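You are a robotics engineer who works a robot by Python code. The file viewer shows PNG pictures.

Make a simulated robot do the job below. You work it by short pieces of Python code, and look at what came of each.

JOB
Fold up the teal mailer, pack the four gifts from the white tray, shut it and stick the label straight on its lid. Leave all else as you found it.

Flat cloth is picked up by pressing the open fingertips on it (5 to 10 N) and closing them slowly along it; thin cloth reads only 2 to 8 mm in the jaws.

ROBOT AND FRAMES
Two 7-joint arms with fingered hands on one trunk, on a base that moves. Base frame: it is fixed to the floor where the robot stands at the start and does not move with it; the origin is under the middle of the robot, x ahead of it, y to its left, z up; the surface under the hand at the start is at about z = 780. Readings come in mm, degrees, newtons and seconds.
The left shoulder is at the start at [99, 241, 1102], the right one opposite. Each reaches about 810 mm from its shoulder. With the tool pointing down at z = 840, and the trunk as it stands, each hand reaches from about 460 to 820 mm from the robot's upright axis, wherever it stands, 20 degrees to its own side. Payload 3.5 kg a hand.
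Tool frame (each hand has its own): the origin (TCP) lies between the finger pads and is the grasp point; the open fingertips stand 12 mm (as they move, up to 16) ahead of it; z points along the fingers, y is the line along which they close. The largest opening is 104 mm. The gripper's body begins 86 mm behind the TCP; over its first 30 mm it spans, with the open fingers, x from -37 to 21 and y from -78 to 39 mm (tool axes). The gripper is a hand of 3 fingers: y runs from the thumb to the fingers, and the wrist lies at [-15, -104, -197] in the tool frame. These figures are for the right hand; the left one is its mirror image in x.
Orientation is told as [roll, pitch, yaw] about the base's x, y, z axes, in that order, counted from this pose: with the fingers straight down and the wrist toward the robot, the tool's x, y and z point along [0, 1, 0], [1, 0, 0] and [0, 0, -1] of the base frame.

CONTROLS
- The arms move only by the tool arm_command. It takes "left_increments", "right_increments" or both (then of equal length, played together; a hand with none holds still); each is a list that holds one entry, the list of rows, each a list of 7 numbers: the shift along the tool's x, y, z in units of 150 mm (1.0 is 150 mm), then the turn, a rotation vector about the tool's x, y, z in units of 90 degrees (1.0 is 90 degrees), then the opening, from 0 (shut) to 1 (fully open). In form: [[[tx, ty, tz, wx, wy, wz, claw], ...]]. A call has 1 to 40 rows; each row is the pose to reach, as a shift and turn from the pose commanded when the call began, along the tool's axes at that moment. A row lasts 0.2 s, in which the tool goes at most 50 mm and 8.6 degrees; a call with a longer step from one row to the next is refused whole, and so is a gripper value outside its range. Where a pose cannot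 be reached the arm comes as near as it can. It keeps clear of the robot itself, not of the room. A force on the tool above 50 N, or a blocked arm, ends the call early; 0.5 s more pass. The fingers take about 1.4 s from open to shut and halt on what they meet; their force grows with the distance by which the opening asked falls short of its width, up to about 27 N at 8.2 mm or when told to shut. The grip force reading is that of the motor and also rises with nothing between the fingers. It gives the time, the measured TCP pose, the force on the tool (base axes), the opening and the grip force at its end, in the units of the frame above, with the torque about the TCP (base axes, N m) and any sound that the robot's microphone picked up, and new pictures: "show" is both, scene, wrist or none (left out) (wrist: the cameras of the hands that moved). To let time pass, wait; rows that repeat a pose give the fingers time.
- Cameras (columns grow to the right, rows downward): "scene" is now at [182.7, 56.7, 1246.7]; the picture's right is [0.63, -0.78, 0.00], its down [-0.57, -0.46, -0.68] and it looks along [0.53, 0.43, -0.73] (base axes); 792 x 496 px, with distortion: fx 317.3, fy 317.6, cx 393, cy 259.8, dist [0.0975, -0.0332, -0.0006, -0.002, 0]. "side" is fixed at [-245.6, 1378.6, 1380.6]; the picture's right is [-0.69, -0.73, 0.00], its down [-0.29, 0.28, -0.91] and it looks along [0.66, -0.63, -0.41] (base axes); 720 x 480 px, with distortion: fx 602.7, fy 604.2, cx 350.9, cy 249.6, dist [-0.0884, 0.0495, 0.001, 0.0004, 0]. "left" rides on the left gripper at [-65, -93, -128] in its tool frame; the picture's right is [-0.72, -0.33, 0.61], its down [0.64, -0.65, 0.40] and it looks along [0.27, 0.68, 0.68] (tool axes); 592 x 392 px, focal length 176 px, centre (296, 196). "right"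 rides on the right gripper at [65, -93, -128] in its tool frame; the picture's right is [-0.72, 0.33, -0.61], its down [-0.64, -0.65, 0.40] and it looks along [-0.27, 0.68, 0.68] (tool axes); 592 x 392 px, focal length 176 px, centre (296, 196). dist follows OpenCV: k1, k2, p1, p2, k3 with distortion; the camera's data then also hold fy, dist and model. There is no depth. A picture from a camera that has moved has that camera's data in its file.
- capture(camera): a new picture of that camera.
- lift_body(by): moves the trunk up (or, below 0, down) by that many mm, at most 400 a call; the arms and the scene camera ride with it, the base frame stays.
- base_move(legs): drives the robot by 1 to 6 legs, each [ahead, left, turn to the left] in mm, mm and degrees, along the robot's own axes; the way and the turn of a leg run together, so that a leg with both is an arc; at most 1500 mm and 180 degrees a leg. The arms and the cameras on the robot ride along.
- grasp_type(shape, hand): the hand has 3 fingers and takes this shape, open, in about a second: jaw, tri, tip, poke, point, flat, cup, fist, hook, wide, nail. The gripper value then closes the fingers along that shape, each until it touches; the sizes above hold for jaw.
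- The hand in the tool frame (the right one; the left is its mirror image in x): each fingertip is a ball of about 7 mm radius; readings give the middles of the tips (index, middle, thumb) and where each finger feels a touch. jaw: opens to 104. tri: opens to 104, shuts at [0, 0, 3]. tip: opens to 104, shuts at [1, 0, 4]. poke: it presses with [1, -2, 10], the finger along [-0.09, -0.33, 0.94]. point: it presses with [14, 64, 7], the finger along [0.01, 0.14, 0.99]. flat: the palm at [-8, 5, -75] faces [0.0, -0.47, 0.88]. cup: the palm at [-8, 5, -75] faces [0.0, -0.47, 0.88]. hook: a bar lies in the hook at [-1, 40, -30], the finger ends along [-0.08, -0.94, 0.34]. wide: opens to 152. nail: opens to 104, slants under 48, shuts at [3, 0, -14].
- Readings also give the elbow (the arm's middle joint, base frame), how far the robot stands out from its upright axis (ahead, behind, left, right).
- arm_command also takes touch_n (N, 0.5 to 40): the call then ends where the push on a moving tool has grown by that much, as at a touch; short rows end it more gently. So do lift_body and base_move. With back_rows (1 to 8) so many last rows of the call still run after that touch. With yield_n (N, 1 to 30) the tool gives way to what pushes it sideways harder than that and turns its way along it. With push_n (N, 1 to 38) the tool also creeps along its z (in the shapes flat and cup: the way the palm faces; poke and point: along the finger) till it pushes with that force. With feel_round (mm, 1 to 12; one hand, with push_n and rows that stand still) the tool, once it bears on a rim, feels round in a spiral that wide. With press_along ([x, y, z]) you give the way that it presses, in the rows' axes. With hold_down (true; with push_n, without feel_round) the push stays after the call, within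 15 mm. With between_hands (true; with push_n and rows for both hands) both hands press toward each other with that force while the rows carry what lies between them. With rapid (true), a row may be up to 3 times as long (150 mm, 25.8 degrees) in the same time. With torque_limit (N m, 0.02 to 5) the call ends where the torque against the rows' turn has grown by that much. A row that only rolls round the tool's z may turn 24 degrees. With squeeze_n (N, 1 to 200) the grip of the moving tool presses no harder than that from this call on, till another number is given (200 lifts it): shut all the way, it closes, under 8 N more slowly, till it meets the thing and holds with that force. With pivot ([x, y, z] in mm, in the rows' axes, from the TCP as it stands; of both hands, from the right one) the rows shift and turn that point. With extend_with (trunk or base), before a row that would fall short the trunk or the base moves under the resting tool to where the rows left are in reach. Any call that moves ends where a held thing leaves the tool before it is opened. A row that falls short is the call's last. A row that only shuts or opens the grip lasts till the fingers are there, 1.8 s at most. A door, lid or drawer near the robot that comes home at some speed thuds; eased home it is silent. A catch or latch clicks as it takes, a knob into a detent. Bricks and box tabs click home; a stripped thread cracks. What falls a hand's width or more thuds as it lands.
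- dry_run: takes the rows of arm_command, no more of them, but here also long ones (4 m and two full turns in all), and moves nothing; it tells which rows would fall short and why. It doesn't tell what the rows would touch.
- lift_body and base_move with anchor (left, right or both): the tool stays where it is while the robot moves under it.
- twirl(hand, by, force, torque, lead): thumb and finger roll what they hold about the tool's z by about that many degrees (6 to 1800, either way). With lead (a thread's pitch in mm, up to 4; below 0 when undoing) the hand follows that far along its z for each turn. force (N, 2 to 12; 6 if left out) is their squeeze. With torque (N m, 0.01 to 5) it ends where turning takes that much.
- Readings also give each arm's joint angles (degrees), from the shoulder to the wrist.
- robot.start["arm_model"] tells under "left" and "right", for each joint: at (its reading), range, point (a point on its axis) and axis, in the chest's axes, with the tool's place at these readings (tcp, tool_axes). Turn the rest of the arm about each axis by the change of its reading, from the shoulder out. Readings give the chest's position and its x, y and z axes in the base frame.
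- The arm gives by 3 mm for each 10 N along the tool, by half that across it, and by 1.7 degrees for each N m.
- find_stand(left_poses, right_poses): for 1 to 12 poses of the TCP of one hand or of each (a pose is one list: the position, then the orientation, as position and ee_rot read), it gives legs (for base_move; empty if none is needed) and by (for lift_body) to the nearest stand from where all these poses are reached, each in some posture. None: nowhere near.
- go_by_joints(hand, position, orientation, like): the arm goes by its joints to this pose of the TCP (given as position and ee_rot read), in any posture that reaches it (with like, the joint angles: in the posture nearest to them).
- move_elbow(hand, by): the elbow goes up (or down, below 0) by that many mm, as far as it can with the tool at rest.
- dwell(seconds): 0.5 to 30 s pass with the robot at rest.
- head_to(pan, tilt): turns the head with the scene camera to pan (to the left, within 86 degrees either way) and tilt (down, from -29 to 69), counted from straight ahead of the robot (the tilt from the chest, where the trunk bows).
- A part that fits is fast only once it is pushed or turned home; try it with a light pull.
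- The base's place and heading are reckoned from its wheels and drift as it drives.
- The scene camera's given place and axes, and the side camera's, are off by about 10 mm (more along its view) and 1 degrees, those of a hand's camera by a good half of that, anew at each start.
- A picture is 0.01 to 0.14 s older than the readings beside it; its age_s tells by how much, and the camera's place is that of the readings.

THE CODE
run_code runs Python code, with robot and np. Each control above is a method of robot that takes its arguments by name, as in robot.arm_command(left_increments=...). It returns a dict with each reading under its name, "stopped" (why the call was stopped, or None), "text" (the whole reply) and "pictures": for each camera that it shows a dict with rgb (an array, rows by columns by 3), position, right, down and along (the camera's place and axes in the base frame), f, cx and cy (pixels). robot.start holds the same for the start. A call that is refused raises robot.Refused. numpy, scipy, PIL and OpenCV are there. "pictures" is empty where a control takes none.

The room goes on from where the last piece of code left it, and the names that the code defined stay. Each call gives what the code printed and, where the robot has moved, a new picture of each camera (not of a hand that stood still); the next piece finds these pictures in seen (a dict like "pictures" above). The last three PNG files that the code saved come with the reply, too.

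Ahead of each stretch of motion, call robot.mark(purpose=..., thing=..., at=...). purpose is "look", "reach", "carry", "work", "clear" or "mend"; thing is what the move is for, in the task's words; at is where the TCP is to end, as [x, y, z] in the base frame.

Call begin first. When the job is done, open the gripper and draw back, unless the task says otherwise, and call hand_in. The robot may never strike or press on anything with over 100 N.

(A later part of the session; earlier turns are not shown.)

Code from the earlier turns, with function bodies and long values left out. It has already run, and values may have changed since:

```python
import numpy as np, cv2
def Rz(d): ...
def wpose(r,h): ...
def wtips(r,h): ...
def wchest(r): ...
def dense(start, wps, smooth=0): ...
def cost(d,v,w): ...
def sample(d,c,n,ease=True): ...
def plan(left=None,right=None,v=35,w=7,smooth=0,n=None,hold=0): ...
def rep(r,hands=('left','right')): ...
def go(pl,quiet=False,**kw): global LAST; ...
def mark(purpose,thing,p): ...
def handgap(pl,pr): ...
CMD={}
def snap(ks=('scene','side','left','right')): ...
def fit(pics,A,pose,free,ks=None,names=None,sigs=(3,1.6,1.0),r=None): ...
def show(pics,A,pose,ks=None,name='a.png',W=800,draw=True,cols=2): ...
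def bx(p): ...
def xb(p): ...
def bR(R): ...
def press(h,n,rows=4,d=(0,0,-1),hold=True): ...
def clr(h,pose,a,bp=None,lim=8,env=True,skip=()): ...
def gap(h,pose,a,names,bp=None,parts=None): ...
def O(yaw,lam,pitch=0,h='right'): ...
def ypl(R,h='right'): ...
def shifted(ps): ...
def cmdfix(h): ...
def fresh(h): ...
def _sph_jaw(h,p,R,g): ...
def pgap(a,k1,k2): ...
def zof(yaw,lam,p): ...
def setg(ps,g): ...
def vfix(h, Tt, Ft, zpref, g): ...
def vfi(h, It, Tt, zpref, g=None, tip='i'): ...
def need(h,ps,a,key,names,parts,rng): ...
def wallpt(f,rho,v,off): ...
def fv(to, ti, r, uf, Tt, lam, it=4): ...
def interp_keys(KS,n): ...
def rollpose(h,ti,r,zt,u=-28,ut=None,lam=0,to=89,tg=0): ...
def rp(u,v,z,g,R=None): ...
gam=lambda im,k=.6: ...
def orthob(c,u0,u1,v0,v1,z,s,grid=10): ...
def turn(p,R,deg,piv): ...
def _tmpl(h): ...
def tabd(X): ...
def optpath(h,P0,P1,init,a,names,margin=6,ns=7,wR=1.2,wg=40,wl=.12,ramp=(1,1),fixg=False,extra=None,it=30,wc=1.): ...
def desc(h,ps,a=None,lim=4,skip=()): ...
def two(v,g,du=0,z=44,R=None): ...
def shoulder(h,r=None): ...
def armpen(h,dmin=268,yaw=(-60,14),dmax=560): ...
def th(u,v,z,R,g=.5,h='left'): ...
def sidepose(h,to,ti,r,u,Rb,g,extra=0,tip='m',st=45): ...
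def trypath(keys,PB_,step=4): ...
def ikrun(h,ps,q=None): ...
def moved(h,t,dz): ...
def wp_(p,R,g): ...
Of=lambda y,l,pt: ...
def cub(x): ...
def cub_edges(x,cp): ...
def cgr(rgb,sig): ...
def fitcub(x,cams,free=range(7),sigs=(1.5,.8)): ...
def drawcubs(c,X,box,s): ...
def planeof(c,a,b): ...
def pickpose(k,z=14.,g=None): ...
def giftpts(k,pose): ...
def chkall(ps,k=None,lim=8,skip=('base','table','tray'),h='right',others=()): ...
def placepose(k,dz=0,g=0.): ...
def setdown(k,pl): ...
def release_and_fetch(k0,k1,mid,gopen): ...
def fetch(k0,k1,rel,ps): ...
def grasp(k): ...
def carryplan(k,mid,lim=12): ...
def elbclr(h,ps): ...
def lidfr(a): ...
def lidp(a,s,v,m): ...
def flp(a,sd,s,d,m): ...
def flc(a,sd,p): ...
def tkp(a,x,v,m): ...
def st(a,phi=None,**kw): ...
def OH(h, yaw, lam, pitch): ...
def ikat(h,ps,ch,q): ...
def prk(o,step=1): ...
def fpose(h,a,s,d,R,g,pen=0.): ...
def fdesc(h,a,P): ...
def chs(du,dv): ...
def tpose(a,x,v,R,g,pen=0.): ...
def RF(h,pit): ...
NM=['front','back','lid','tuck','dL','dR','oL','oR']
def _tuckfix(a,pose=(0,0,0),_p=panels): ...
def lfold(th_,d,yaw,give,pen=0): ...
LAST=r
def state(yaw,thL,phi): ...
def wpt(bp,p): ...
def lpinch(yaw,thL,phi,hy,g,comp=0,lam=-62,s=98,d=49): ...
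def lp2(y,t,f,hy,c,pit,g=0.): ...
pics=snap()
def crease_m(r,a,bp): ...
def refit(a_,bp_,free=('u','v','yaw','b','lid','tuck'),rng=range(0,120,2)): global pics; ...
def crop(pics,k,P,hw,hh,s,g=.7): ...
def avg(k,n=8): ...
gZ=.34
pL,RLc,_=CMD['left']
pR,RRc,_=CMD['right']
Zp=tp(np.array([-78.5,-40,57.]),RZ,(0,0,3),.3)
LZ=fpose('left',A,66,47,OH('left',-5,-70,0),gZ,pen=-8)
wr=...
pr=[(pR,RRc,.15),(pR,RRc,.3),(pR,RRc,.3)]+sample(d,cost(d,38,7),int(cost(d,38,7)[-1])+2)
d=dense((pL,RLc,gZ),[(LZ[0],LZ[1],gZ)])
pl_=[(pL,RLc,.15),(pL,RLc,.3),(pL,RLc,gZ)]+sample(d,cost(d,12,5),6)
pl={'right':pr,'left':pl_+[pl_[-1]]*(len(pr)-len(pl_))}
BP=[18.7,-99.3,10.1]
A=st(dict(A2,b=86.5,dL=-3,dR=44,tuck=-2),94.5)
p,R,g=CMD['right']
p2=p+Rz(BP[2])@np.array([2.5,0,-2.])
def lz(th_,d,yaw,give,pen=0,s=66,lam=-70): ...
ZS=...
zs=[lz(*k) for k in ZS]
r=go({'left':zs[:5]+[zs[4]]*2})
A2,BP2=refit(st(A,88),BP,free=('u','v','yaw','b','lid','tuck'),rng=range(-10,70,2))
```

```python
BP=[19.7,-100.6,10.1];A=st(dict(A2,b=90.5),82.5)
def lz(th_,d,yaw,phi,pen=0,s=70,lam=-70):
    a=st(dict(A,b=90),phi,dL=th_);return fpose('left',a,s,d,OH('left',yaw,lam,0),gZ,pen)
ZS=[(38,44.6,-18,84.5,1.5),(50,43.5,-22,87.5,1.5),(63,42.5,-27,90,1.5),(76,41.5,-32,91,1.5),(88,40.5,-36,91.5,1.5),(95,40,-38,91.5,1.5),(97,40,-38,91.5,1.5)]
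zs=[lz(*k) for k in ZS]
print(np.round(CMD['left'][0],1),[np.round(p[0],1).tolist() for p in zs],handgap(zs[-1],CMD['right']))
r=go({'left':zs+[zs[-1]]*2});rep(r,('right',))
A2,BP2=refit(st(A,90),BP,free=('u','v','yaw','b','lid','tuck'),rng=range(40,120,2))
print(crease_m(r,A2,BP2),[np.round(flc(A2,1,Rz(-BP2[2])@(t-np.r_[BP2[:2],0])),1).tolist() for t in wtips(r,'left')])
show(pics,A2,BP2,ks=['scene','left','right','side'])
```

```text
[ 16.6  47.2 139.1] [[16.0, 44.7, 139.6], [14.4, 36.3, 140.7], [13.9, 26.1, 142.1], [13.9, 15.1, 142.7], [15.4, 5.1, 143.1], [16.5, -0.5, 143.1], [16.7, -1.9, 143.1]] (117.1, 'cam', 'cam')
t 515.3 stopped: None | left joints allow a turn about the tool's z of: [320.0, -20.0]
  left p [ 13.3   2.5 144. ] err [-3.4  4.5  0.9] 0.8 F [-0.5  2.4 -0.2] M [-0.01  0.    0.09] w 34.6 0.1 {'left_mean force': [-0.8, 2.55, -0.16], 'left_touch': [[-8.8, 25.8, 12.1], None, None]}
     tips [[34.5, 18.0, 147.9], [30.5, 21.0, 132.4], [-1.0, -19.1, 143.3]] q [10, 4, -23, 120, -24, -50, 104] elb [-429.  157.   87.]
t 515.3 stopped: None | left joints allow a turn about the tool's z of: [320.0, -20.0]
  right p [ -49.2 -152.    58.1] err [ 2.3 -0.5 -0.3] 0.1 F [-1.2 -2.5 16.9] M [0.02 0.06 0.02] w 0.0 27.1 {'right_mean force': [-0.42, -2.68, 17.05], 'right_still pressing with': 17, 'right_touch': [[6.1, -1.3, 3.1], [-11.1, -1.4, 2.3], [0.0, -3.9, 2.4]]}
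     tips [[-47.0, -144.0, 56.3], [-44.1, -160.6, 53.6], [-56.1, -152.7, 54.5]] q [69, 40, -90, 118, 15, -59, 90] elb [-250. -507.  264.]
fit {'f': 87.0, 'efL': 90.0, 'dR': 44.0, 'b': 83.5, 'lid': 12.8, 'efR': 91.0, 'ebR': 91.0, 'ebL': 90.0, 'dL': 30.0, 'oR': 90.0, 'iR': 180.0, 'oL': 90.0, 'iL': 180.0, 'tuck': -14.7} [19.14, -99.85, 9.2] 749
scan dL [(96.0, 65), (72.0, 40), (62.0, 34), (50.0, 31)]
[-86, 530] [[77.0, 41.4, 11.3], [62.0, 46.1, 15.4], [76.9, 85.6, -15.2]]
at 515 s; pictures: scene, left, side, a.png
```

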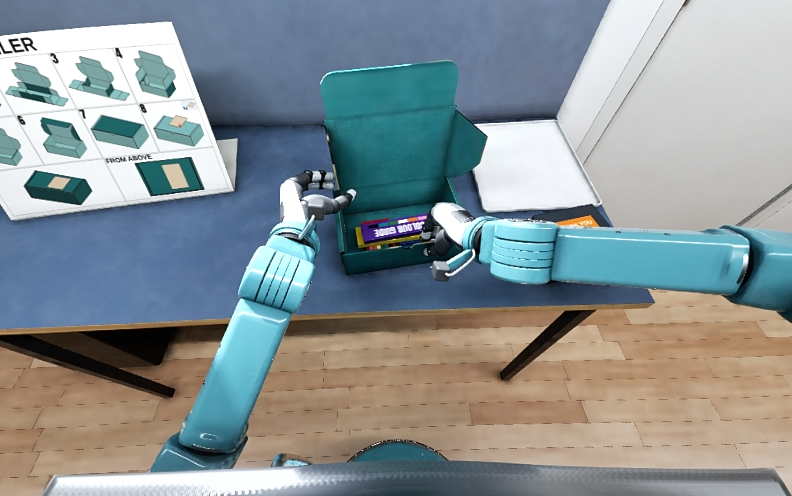

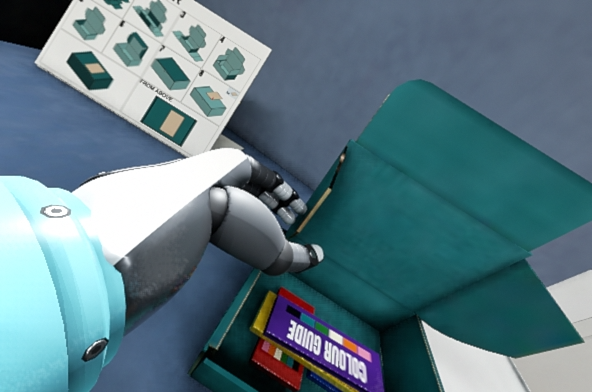

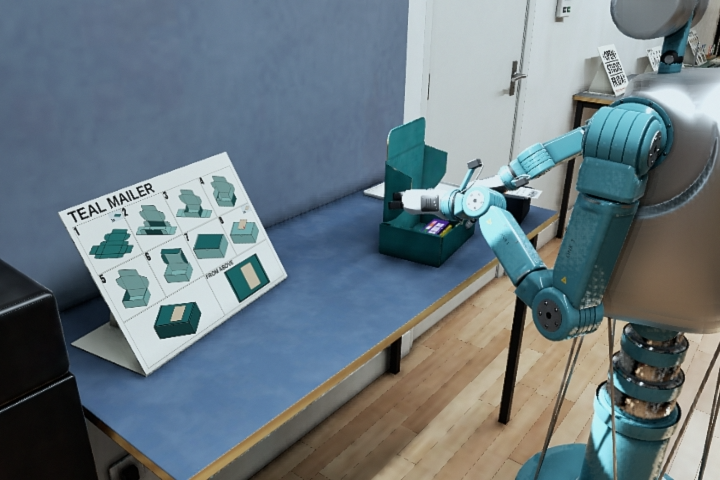

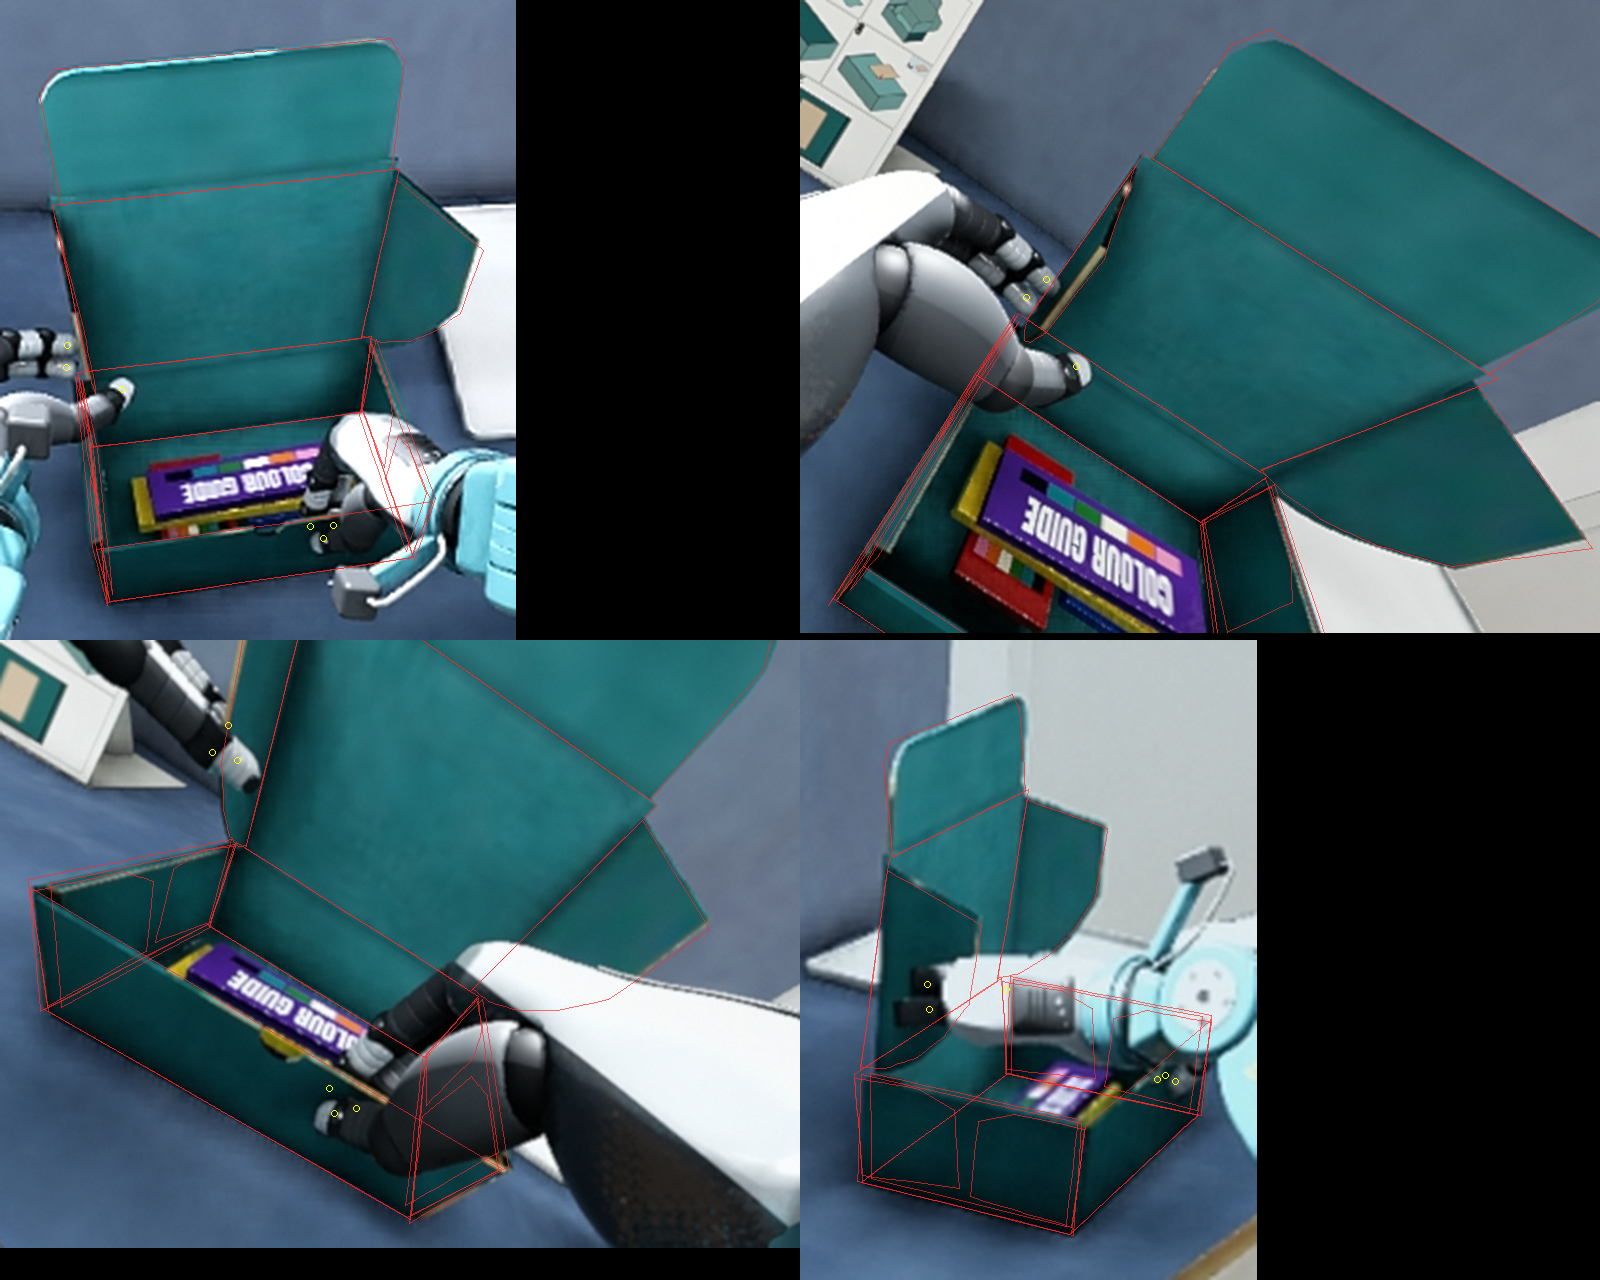

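```python
BP=[19.5,-100.2,9.3];A=st(dict(A2,b=88,tuck=0,dL=94),86)
gS=.46
def RS(h,pit=10,yaw=-8): return OH(h,yaw,-42,pit)
aR=st(A,90,dL=47,dR=45)
PL=fpose('left',aR,113,35,RS('left'),gS,pen=-9);PR=fpose('right',aR,113,35,RS('right'),gS,pen=-9)
def lz(th_,d,yaw,phi,pen=0,s=72,lam=-70,g=gZ,pit=0):
    a=st(dict(A,b=88),phi,dL=th_);return fpose('left',a,s,d,OH('left',yaw,lam,pit),g,pen)
back=[lz(78,41.5,-32,87),lz(62,42.5,-25,88.5,-1),lz(48,43,-18,90,-6,s=78,lam=-64,g=.38),PL]
pl=plan(left=back,v=16,w=6,smooth=5)
for P in pl['left']: print(np.round(xb(P[0])),round(P[2],2),clr('left',P,aR,lim=7),handgap(P,CMD['right'])[0])
prk(ikat('left',pl['left'],wchest(LAST),np.array(LAST['left_joint angles'])),3)
for th_,phi,d,pit in((47,90,35,10),(70,90,32,10),(94,90,29,10),(94,65,29,14),(94,42,29,18),(94,33,29,20)):
    a=st(A,phi,dL=th_,dR=th_);o=[]
    for h in('left','right'):
        P=fpose(h,a,113,d,RS(h,pit),gS);k=ikat(h,[P],wchest(LAST),np.array([35,25,-20,105,25,-70,50.]))[0]
        print(th_,phi,h,fdesc(h,a,P),clr(h,P,a,lim=10),np.round(k[0]).astype(int).tolist(),round(k[1],1),round(k[4][0]))
```

```text
[ 13. 105. 143.] 0.34 {'finger/dL': -5.9, 'fingerbase/dL': -3.2} 128.8
[ 14. 118. 142.] 0.34 {'finger/dL': -8.8, 'fingerbase/dL': -0.5} 142.5
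[ 19. 129. 143.] 0.34 {'finger/dL': -6.7} 156.0
[ 25. 138. 147.] 0.36 {'finger/dL': -1.9} 166.9
[ 29. 143. 152.] 0.38 {'finger/dL': 5.1} 174.9
[ 30. 144. 159.] 0.4 {'finger/dL': 6.3} 177.1
[ 31. 145. 166.] 0.42 {} 179.3
[ 32. 145. 173.] 0.44 {} 181.5
[ 33. 146. 180.] 0.45 {} 184.2
[ 34. 146. 183.] 0.46 {} 185.5
0 [11, 9, -22, 120, -18, -48, 103] 0.0 elb [-426, 181, 90] wr [-194, 66, 196] 145 table
3 [19, 32, -24, 118, 13, -42, 98] 0.0 elb [-389, 294, 135] wr [-163, 149, 212] 154 table
6 [31, 40, -30, 119, 23, -51, 89] 0.0 elb [-349, 327, 175] wr [-143, 158, 261] 185 table
9 [40, 42, -35, 120, 26, -60, 80] 0.0 elb [-319, 334, 200] wr [-134, 148, 299] 201 table
47 90 left ({'i': [113.0, 35.0, 8.3], 'm': [101.4, 43.3, 17.6], 't': [98.8, 77.6, -36.3]}, [-2.9, 133.4, 175.3]) {'finger/dL': -0.1} [29, 22, -16, 121, 23, -71, 59] 0.0 167
47 90 right ({'i': [113.0, 35.0, 8.2], 'm': [101.4, 43.3, 17.6], 't': [98.8, 77.6, -36.3]}, [-2.9, -133.4, 175.3]) {'finger/dR': -0.1} [42, 23, -15, 98, 52, -64, 31] 0.0 116
70 90 left ({'i': [113.0, 32.0, 8.2], 'm': [101.4, 36.0, 20.1], 't': [98.8, 88.6, -16.1]}, [-10.1, 122.2, 175.3]) {'finger/dL': -0.2} [29, 20, -17, 122, 21, -72, 60] 0.0 166
70 90 right ({'i': [113.0, 32.0, 8.3], 'm': [101.4, 36.0, 20.1], 't': [98.8, 88.6, -16.1]}, [-10.1, -122.2, 175.3]) {'finger/dR': -0.2} [41, 23, -16, 101, 50, -64, 34] 0.0 117
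94 90 left ({'i': [113.0, 29.0, 8.2], 'm': [101.4, 27.8, 20.7], 't': [98.8, 90.6, 9.1]}, [-12.4, 109.7, 175.3]) {'finger/dL': -0.3} [30, 18, -19, 122, 18, -73, 60] 0.0 163
94 90 right ({'i': [113.0, 29.0, 8.2], 'm': [101.4, 27.8, 20.7], 't': [98.8, 90.6, 9.1]}, [-12.4, -109.7, 175.3]) {'finger/dR': -0.3} [40, 23, -17, 102, 48, -64, 36] 0.0 116
94 65 left ({'i': [113.0, 29.0, 8.2], 'm': [102.2, 31.9, 21.1], 't': [121.9, 91.6, 9.3]}, [-56.3, 109.9, 148.0]) {'finger/dL': -0.3} [18, 18, -20, 130, 10, -67, 60] 0.0 181
94 65 right ({'i': [113.0, 29.0, 8.2], 'm': [102.2, 31.9, 21.1], 't': [121.9, 91.6, 9.3]}, [-56.3, -109.9, 148.0]) {'finger/dR': -0.3} [29, 28, -17, 113, 47, -56, 37] 0.0 118
94 42 left ({'i': [113.0, 29.0, 8.2], 'm': [104.1, 35.1, 21.4], 't': [141.7, 85.3, 9.1]}, [-84.1, 110.1, 107.6]) {'finger/dL': -0.3} [6, 17, -20, 131, 2, -55, 57] 0.0 177
94 42 right ({'i': [113.0, 29.0, 8.3], 'm': [104.1, 35.1, 21.4], 't': [141.7, 85.3, 9.1]}, [-84.1, -110.1, 107.6]) {'finger/dR': -0.3} [19, 33, -19, 116, 45, -43, 35] 0.0 99
94 33 left ({'i': [113.0, 29.0, 8.2], 'm': [105.1, 36.1, 21.5], 't': [148.4, 81.4, 8.9]}, [-90.4, 110.2, 88.7]) {'thumb/front': 7.8, 'finger/dL': -0.2, 'thumb/oL': 8.6} [1, 15, -20, 130, -1, -48, 55] 0.0 163
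94 33 right ({'i': [113.0, 29.0, 8.2], 'm': [105.1, 36.1, 21.5], 't': [148.4, 81.4, 8.9]}, [-90.4, -110.2, 88.7]) {'thumb/front': 7.8, 'finger/dR': -0.2, 'thumb/oR': 8.6} [17, 35, -21, 115, 44, -36, 35] 0.0 82
at 515 s; pictures: none, as the robot has not moved
```

```python
mark('reach','dust flaps of the lid',PL[0])
r=go(pl);rep(r,('right',))
cmdfix('right') if False else None
p,R=wpose(r,'right');CMD['right']=(p,R,0.)
wr=[(p-R[:,2]*30,R,.3),(p-R[:,2]*55+np.array([0,-8,0]),R,.32),(bx([-35,-150,175]),bR(O(-6,-34,10)),gS),(PR[0]-PR[1][:,2]*32,PR[1],gS),PR]
d=dense((p,R,.3),wr,12);pr=[(p+np.array([0,0,1.]),R,0.),(p+np.array([0,0,3.]),R,.15),(p+np.array([0,0,4.]),R,.3)]+sample(d,cost(d,34,7),int(cost(d,34,7)[-1])+2)
pics=snap()
A2,BP2=fit(pics,aR,BP,['u','v','yaw','b','lid','dL','dR'],ks=['scene','left','right','side'],names=NM)
for P in pr: print(np.round(xb(P[0])),round(P[2],2),clr('right',P,A2,bp=BP2,lim=10))
show(pics,A2,BP2,ks=['scene','left','right','side'])
```

```text
t 518.4 stopped: None | left joints allow a turn about the tool's z of: [40.0, -110.0]
  left p [ 29.7  49.5 184.2] err [0.5 0.2 1.6] 0.3 F [0.1 0.5 0. ] M [ 0.02 -0.01 -0.01] w 46.2 0.0 
     tips [[59.8, 51.2, 190.0], [58.8, 64.6, 179.5], [0.7, 38.4, 176.9]] q [41, 43, -36, 120, 27, -60, 82] elb [-317.  335.  206.]
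t 518.4 stopped: None | left joints allow a turn about the tool's z of: [40.0, -110.0]
  right p [ -49.2 -152.    58. ] err [ 2.3 -0.5 -0.4] 0.1 F [-0.8 -2.6 17.1] M [-0.01  0.06  0.01] w 0.0 27.0 {'right_still pressing with': 17, 'right_touch': [[6.2, -1.1, 3.2], [-11.6, -1.8, 2.5], [-0.7, -3.3, 2.8]]}
     tips [[-47.0, -144.0, 56.2], [-44.1, -160.6, 53.5], [-56.1, -152.7, 54.4]] q [69, 40, -90, 118, 14, -59, 90] elb [-245. -506.  265.]
fit {'f': 87.0, 'efL': 90.0, 'dR': 46.3, 'b': 89.4, 'lid': 3.2, 'efR': 91.0, 'ebR': 91.0, 'ebL': 90.0, 'dL': 47.6, 'oR': 90.0, 'iR': 180.0, 'oL': 90.0, 'iL': 180.0, 'tuck': 0.0} [19.79, -100.11, 9.92] 776
[-76. -40.  59.] 0.0 {'thumb/front': -3.4, 'finger/front': 1.4}
[-76. -40.  61.] 0.15 {'thumb/front': 4.2, 'finger/front': 9.3}
[-76. -40.  62.] 0.3 {}
[-79. -45.  75.] 0.3 {}
[-85. -60. 105.] 0.32 {}
[-75. -83. 125.] 0.35 {}
[ -60. -108.  144.] 0.39 {}
[ -45. -133.  162.] 0.43 {}
[ -26. -152.  179.] 0.46 {}
[   5. -161.  195.] 0.46 {'finger/dR': 3.7}
[  31. -157.  194.] 0.46 {}
[  35. -146.  183.] 0.46 {}
at 518 s; pictures: scene, left, side, a.png
```

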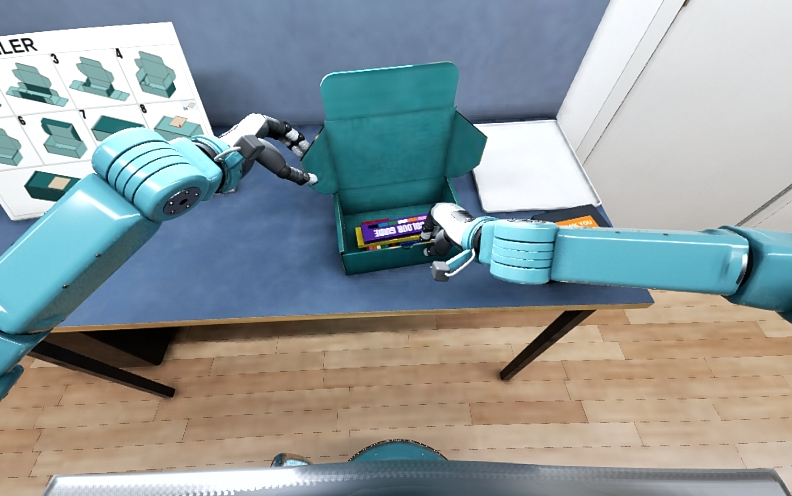

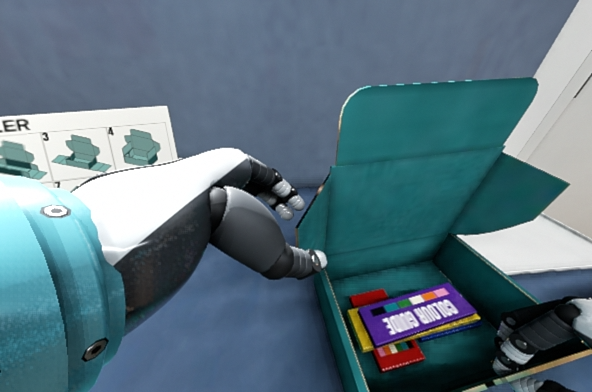

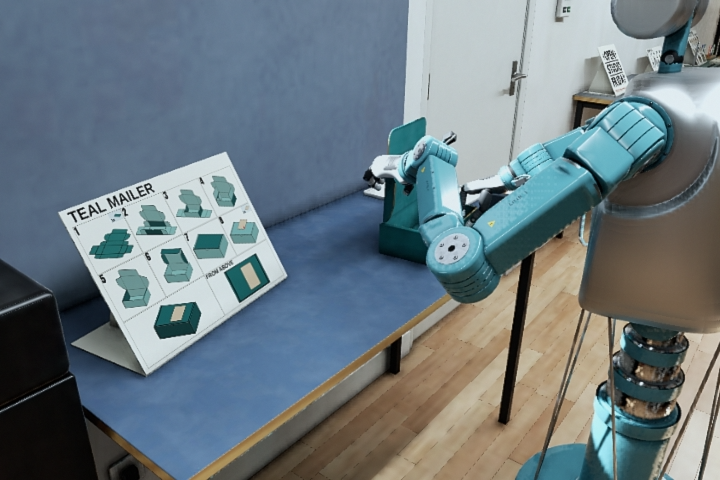

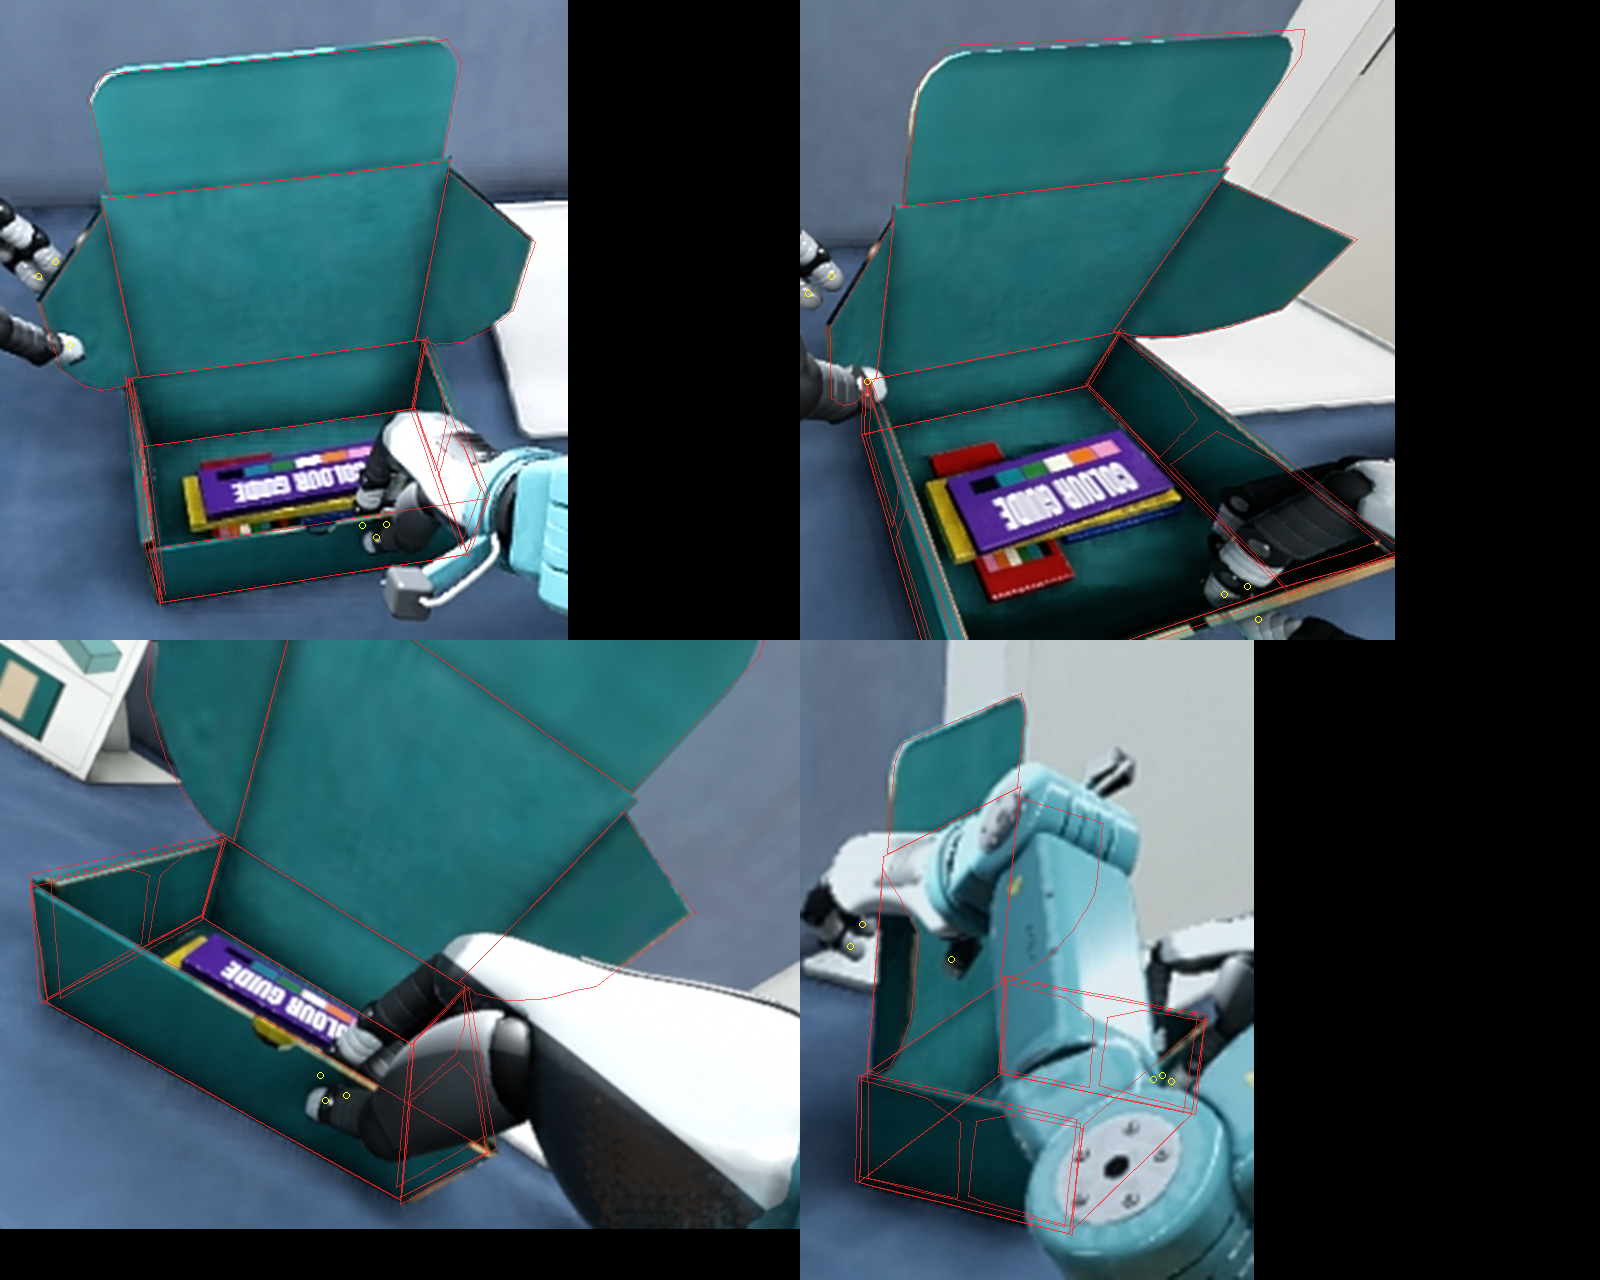

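```python
BP=[19.8,-100.1,9.8];A=dict(A2,tuck=0);aR=dict(A)
print(cmdfix('right'),CMD['right'][0],wpose(LAST,'right')[0])
pc,R,_=CMD['right'];p=wpose(LAST,'right')[0]
PR=fpose('right',aR,113,35,RS('right'),gS,pen=-7)
p1=np.array([p[0],p[1],p[2]+.0])
wr=[(p-R[:,2]*32,R,.3),(p-R[:,2]*58+np.array([0,-8,0]),R,.32),(bx([-35,-158,178]),bR(O(-6,-34,10)),gS),(PR[0]-PR[1][:,2]*42,PR[1],gS),PR]
d=dense((p1,R,.3),wr,12);pr=[((pc+p1)/2,R,0.),(p1,R,.08),(p1,R,.2),(p1,R,.3)]+sample(d,cost(d,34,7),int(cost(d,34,7)[-1])+2)
print(min(gap('right',P,A,['dR','lid','front','oR']) for P in dense(pr[3],pr[4:])))
mark('reach','right dust flap',PR[0])
r=go({'right':pr})
pics=snap()
A2,BP2=fit(pics,A,BP,['u','v','yaw','b','lid','dL','dR'],ks=['scene','left','right'],names=NM)
for h in ('left','right'): print(h,[np.round(flc(A2,1 if h=='left' else -1,Rz(-BP2[2])@(t-np.r_[BP2[:2],0])),1).tolist() for t in wtips(r,h)])
show(pics,A2,BP2,ks=['scene','left','right','side'])
```

```text
cmd right [[-51.4, -152.3, 48.0], [-51.0, -152.2, 47.7], [-51.2, -151.7, 48.8]] was [ -49.2 -152.    58. ]
[ -51.21464305 -152.06808104   48.17932782] [ -49.24832132 -151.97995306   58.        ] [ -49.24832132 -151.97995306   58.        ]
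1.123753353948339
t 522.9 stopped: None | right joints allow a turn about the tool's z of: [150.0, 0.0]
  right p [  67.6 -237.5  172.5] err [-2.2  0.8 -9.4] 0.7 F [ 0.1  0.6 -0.4] M [-0.02 -0.04 -0.01] w 47.2 0.1 
     tips [[97.7, -228.9, 178.7], [99.9, -242.8, 166.8], [36.6, -237.2, 165.4]] q [83, 53, -87, 98, 64, -22, 66] elb [-270. -562.  334.]
fit {'f': 87.0, 'efL': 90.0, 'dR': 45.9, 'b': 88.9, 'lid': 2.7, 'efR': 91.0, 'ebR': 91.0, 'ebL': 90.0, 'dL': 46.9, 'oR': 90.0, 'iR': 180.0, 'oL': 90.0, 'iL': 180.0, 'tuck': 0.0} [21.02, -101.16, 9.83] 695
left [[113.6, 31.2, 19.8], [103.0, 39.7, 30.2], [102.2, 73.9, -23.6]]
right [[102.9, 37.2, 8.5], [90.9, 47.4, 18.2], [91.3, 80.1, -36.3]]
at 523 s; pictures: scene, right, side, a.png
```

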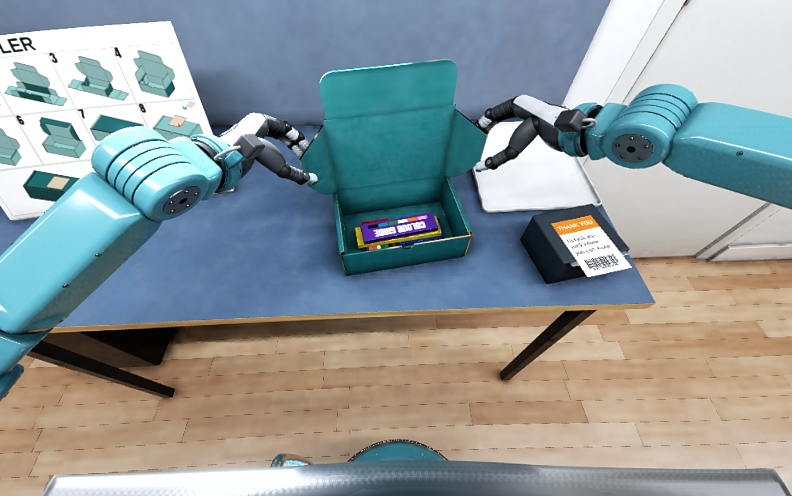

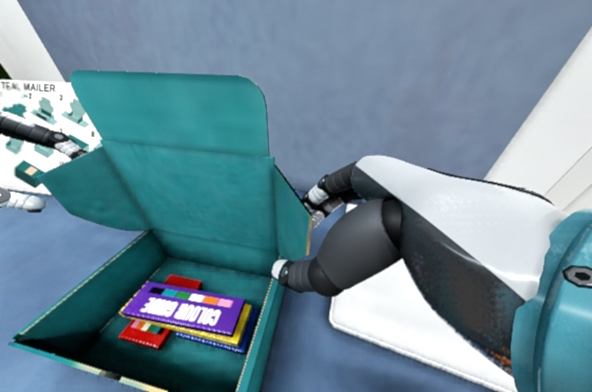

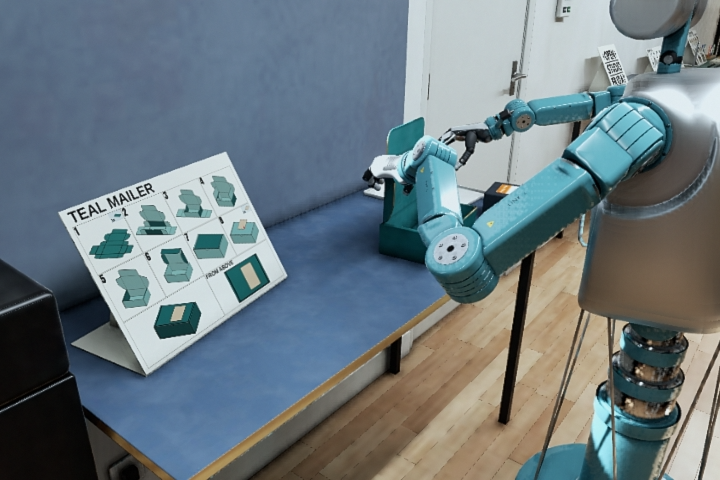

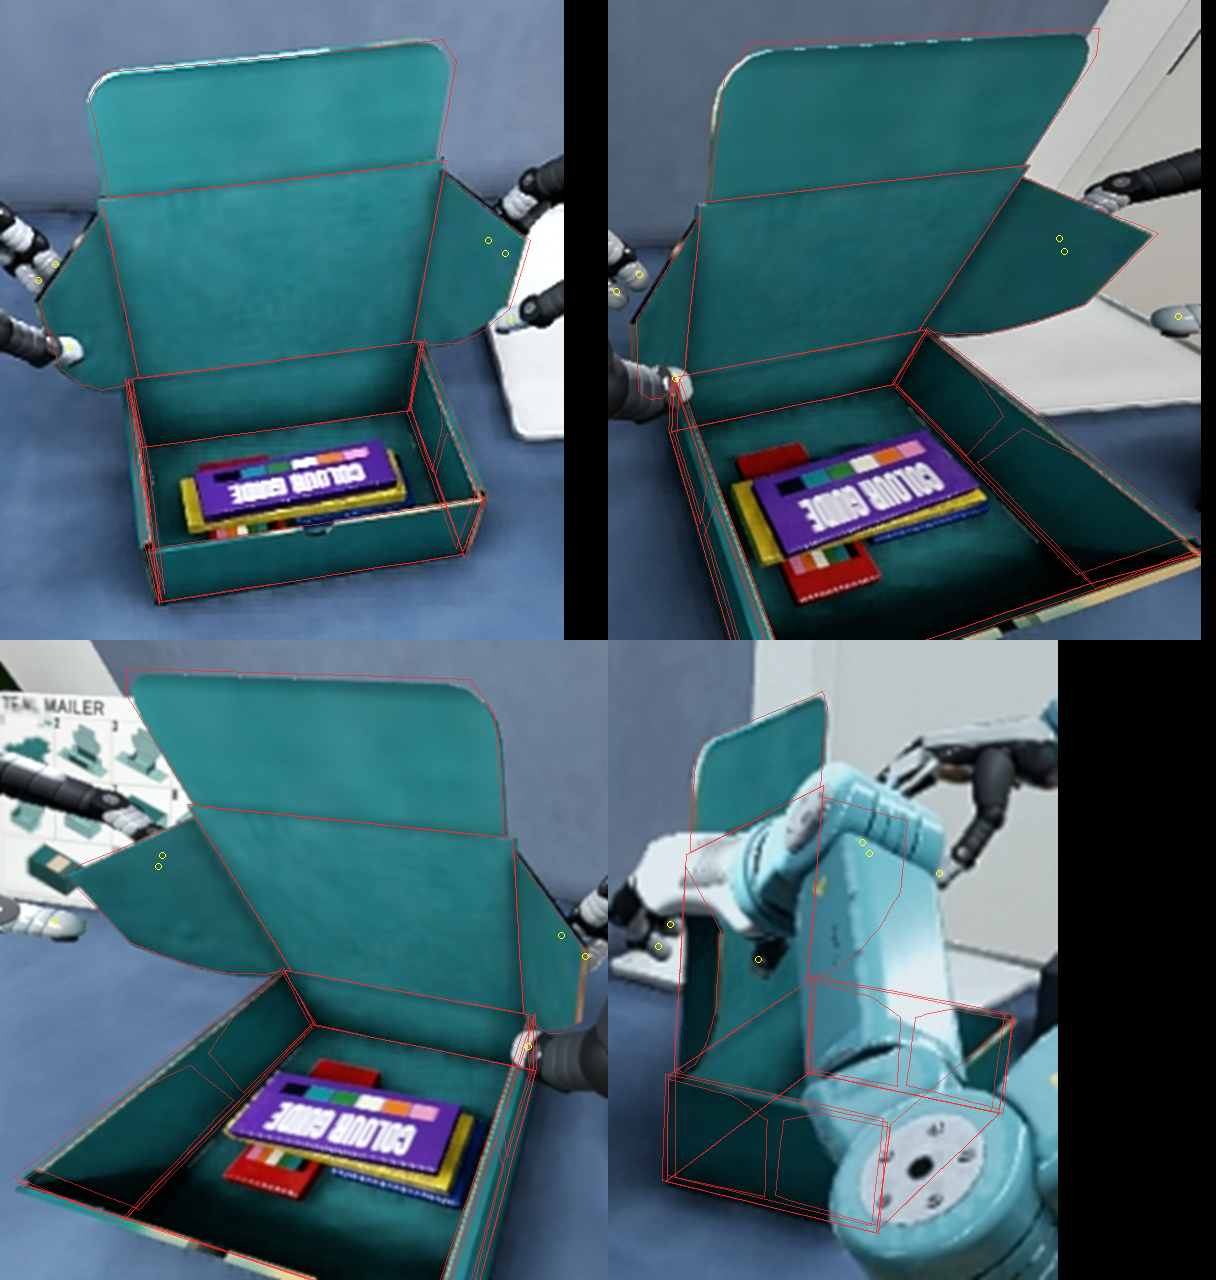

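```python
cmdfix('right');cmdfix('left')
BP=[20.3,-100.6,9.8];A=dict(A2)
SQ=[(47,35,-2,89),(55,34,.5,89),(65,32.8,1.2,89),(75,31.6,1.8,89),(84,30.5,2.4,89),(90,29.8,2.8,89),(93,29.5,3,89)]
pl={h:[fpose(h,st(A,phi,dL=t,dR=t),113,d,RS(h),gS,pen) for t,d,pen,phi in SQ] for h in('left','right')}
for h in pl:
    print(np.round(CMD[h][0],1),[np.round(p[0],1).tolist() for p in pl[h]])
    low=[fpose(h,st(A,phi,dL=93,dR=93),113,29.5,RS(h,pit),gS,3) for phi,pit in((75,10),(60,11),(48,12),(38,13))]
    prk(ikat(h,pl[h][-1:]+low,wchest(LAST),np.array(LAST[h+'_joint angles'])))
    pl[h]+=[pl[h][-1]]*2
mark('work','dust flaps of the lid',pl['right'][-1][0])
r=go(pl)
pics=snap()
A2,BP2=fit(pics,st(A,89,dL=90,dR=90),BP,['u','v','yaw','b','lid','dL','dR'],ks=['scene','left','right'],names=NM)
def fco(r,a,bp):
    for h in ('left','right'): print(h,[np.round(flc(a,1 if h=='left' else -1,Rz(-bp[2])@(t-np.r_[bp[:2],0])),1).tolist() for t in wtips(r,h)])
    print('index to index',np.round(Rz(-bp[2])@(wtips(r,'left')[0]-wtips(r,'right')[0]),1))
fco(r,A2,BP2)
show(pics,A2,BP2,ks=['scene','left','right','side'])
```

```text
cmd right [[68.6, -238.9, 171.7], [69.0, -238.4, 171.8], [68.6, -237.2, 171.5]] was [  69.8 -238.3  181.9]
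cmd left [[29.7, 49.6, 184.3], [29.0, 48.5, 182.8], [28.9, 48.6, 183.6]] was [ 29.1  49.3 182.6]
[ 29.1  49.3 182.6] [[21.7, 42.6, 182.3], [17.9, 36.3, 182.2], [15.5, 30.2, 182.2], [14.5, 24.1, 182.2], [14.5, 18.7, 182.1], [15.1, 15.1, 182.1], [15.4, 13.4, 182.1]]
0 [41, 37, -39, 123, 20, -66, 85] 0.0 elb [-308, 314, 188] wr [-149, 111, 298] 189 table
1 [37, 38, -39, 128, 16, -67, 88] 0.0 elb [-324, 317, 180] wr [-175, 107, 287] 192 table
2 [31, 39, -40, 132, 9, -66, 89] 0.0 elb [-346, 320, 168] wr [-200, 102, 266] 194 table
3 [26, 39, -42, 133, 3, -63, 91] 0.0 elb [-366, 321, 160] wr [-217, 99, 244] 193 table
4 [22, 39, -42, 132, -2, -60, 92] 0.0 elb [-382, 320, 153] wr [-229, 97, 224] 184 table
[  69.8 -238.3  181.9] [[69.6, -235.0, 182.3], [64.0, -230.4, 182.2], [59.7, -225.5, 182.2], [56.6, -220.1, 182.2], [54.9, -214.9, 182.1], [54.2, -211.4, 182.1], [54.0, -209.7, 182.1]]
0 [81, 51, -82, 103, 54, -27, 75] 0.0 elb [-264, -555, 325] wr [-68, -357, 298] 175 disp
1 [76, 55, -80, 109, 47, -28, 80] 0.0 elb [-282, -567, 316] wr [-94, -361, 287] 164 disp
2 [69, 58, -77, 114, 38, -27, 85] 0.0 elb [-301, -576, 302] wr [-120, -365, 266] 143 disp
3 [63, 59, -75, 116, 31, -26, 88] 0.0 elb [-315, -580, 288] wr [-137, -368, 244] 124 disp
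4 [57, 59, -72, 116, 24, -24, 91] 0.0 elb [-325, -580, 275] wr [-148, -370, 224] 107 label
t 525.1 stopped: None | left joints allow a turn about the tool's z of: [50.0, -100.0] / right joints allow a turn about the tool's z of: [160.0, -10.0]
  left p [ 14.7  15.6 182.6] err [-0.7  2.1  0.5] 0.5 F [-0.2  5.8 -0.5] M [-0.02 -0.02  0.16] w 46.6 0.0 {'left_mean force': [-1.04, 4.96, -0.13], 'left_touch': [[-10.3, 33.5, 12.7], None, None]}
     tips [[47.7, 18.0, 188.5], [43.6, 31.1, 177.9], [-14.0, 4.0, 175.3]] q [41, 37, -38, 123, 19, -67, 85] elb [-307.  310.  187.]
  right p [  52.6 -210.4  171.3] err [ -1.3  -0.8 -10.8] 0.9 F [-0.4 -4.1  0.6] M [ 0.07 -0.06 -0.12] w 47.1 0.1 {'right_mean force': [0.17, -3.76, 1.18], 'right_touch': [[9.7, 33.4, 11.9], None, None]}
     tips [[82.7, -201.4, 176.4], [84.9, -216.0, 165.6], [21.7, -209.9, 164.1]] q [79, 51, -82, 103, 52, -27, 76] elb [-265. -554.  322.]
fit {'f': 87.0, 'efL': 90.0, 'dR': 99.8, 'b': 93.1, 'lid': -0.5, 'efR': 91.0, 'ebR': 91.0, 'ebL': 90.0, 'dL': 78.8, 'oR': 90.0, 'iR': 180.0, 'oL': 90.0, 'iL': 180.0, 'tuck': 0.0} [24.98, -100.71, 10.49] 693
left [[113.3, 23.5, 1.0], [102.7, 28.2, 14.0], [102.9, 85.5, -13.8]]
right [[101.4, 28.1, 7.4], [90.7, 26.6, 22.1], [92.0, 89.7, 15.2]]
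index to index [  5.5 222.   12.2]
at 525 s; pictures: scene, right, left, side, a.png
```

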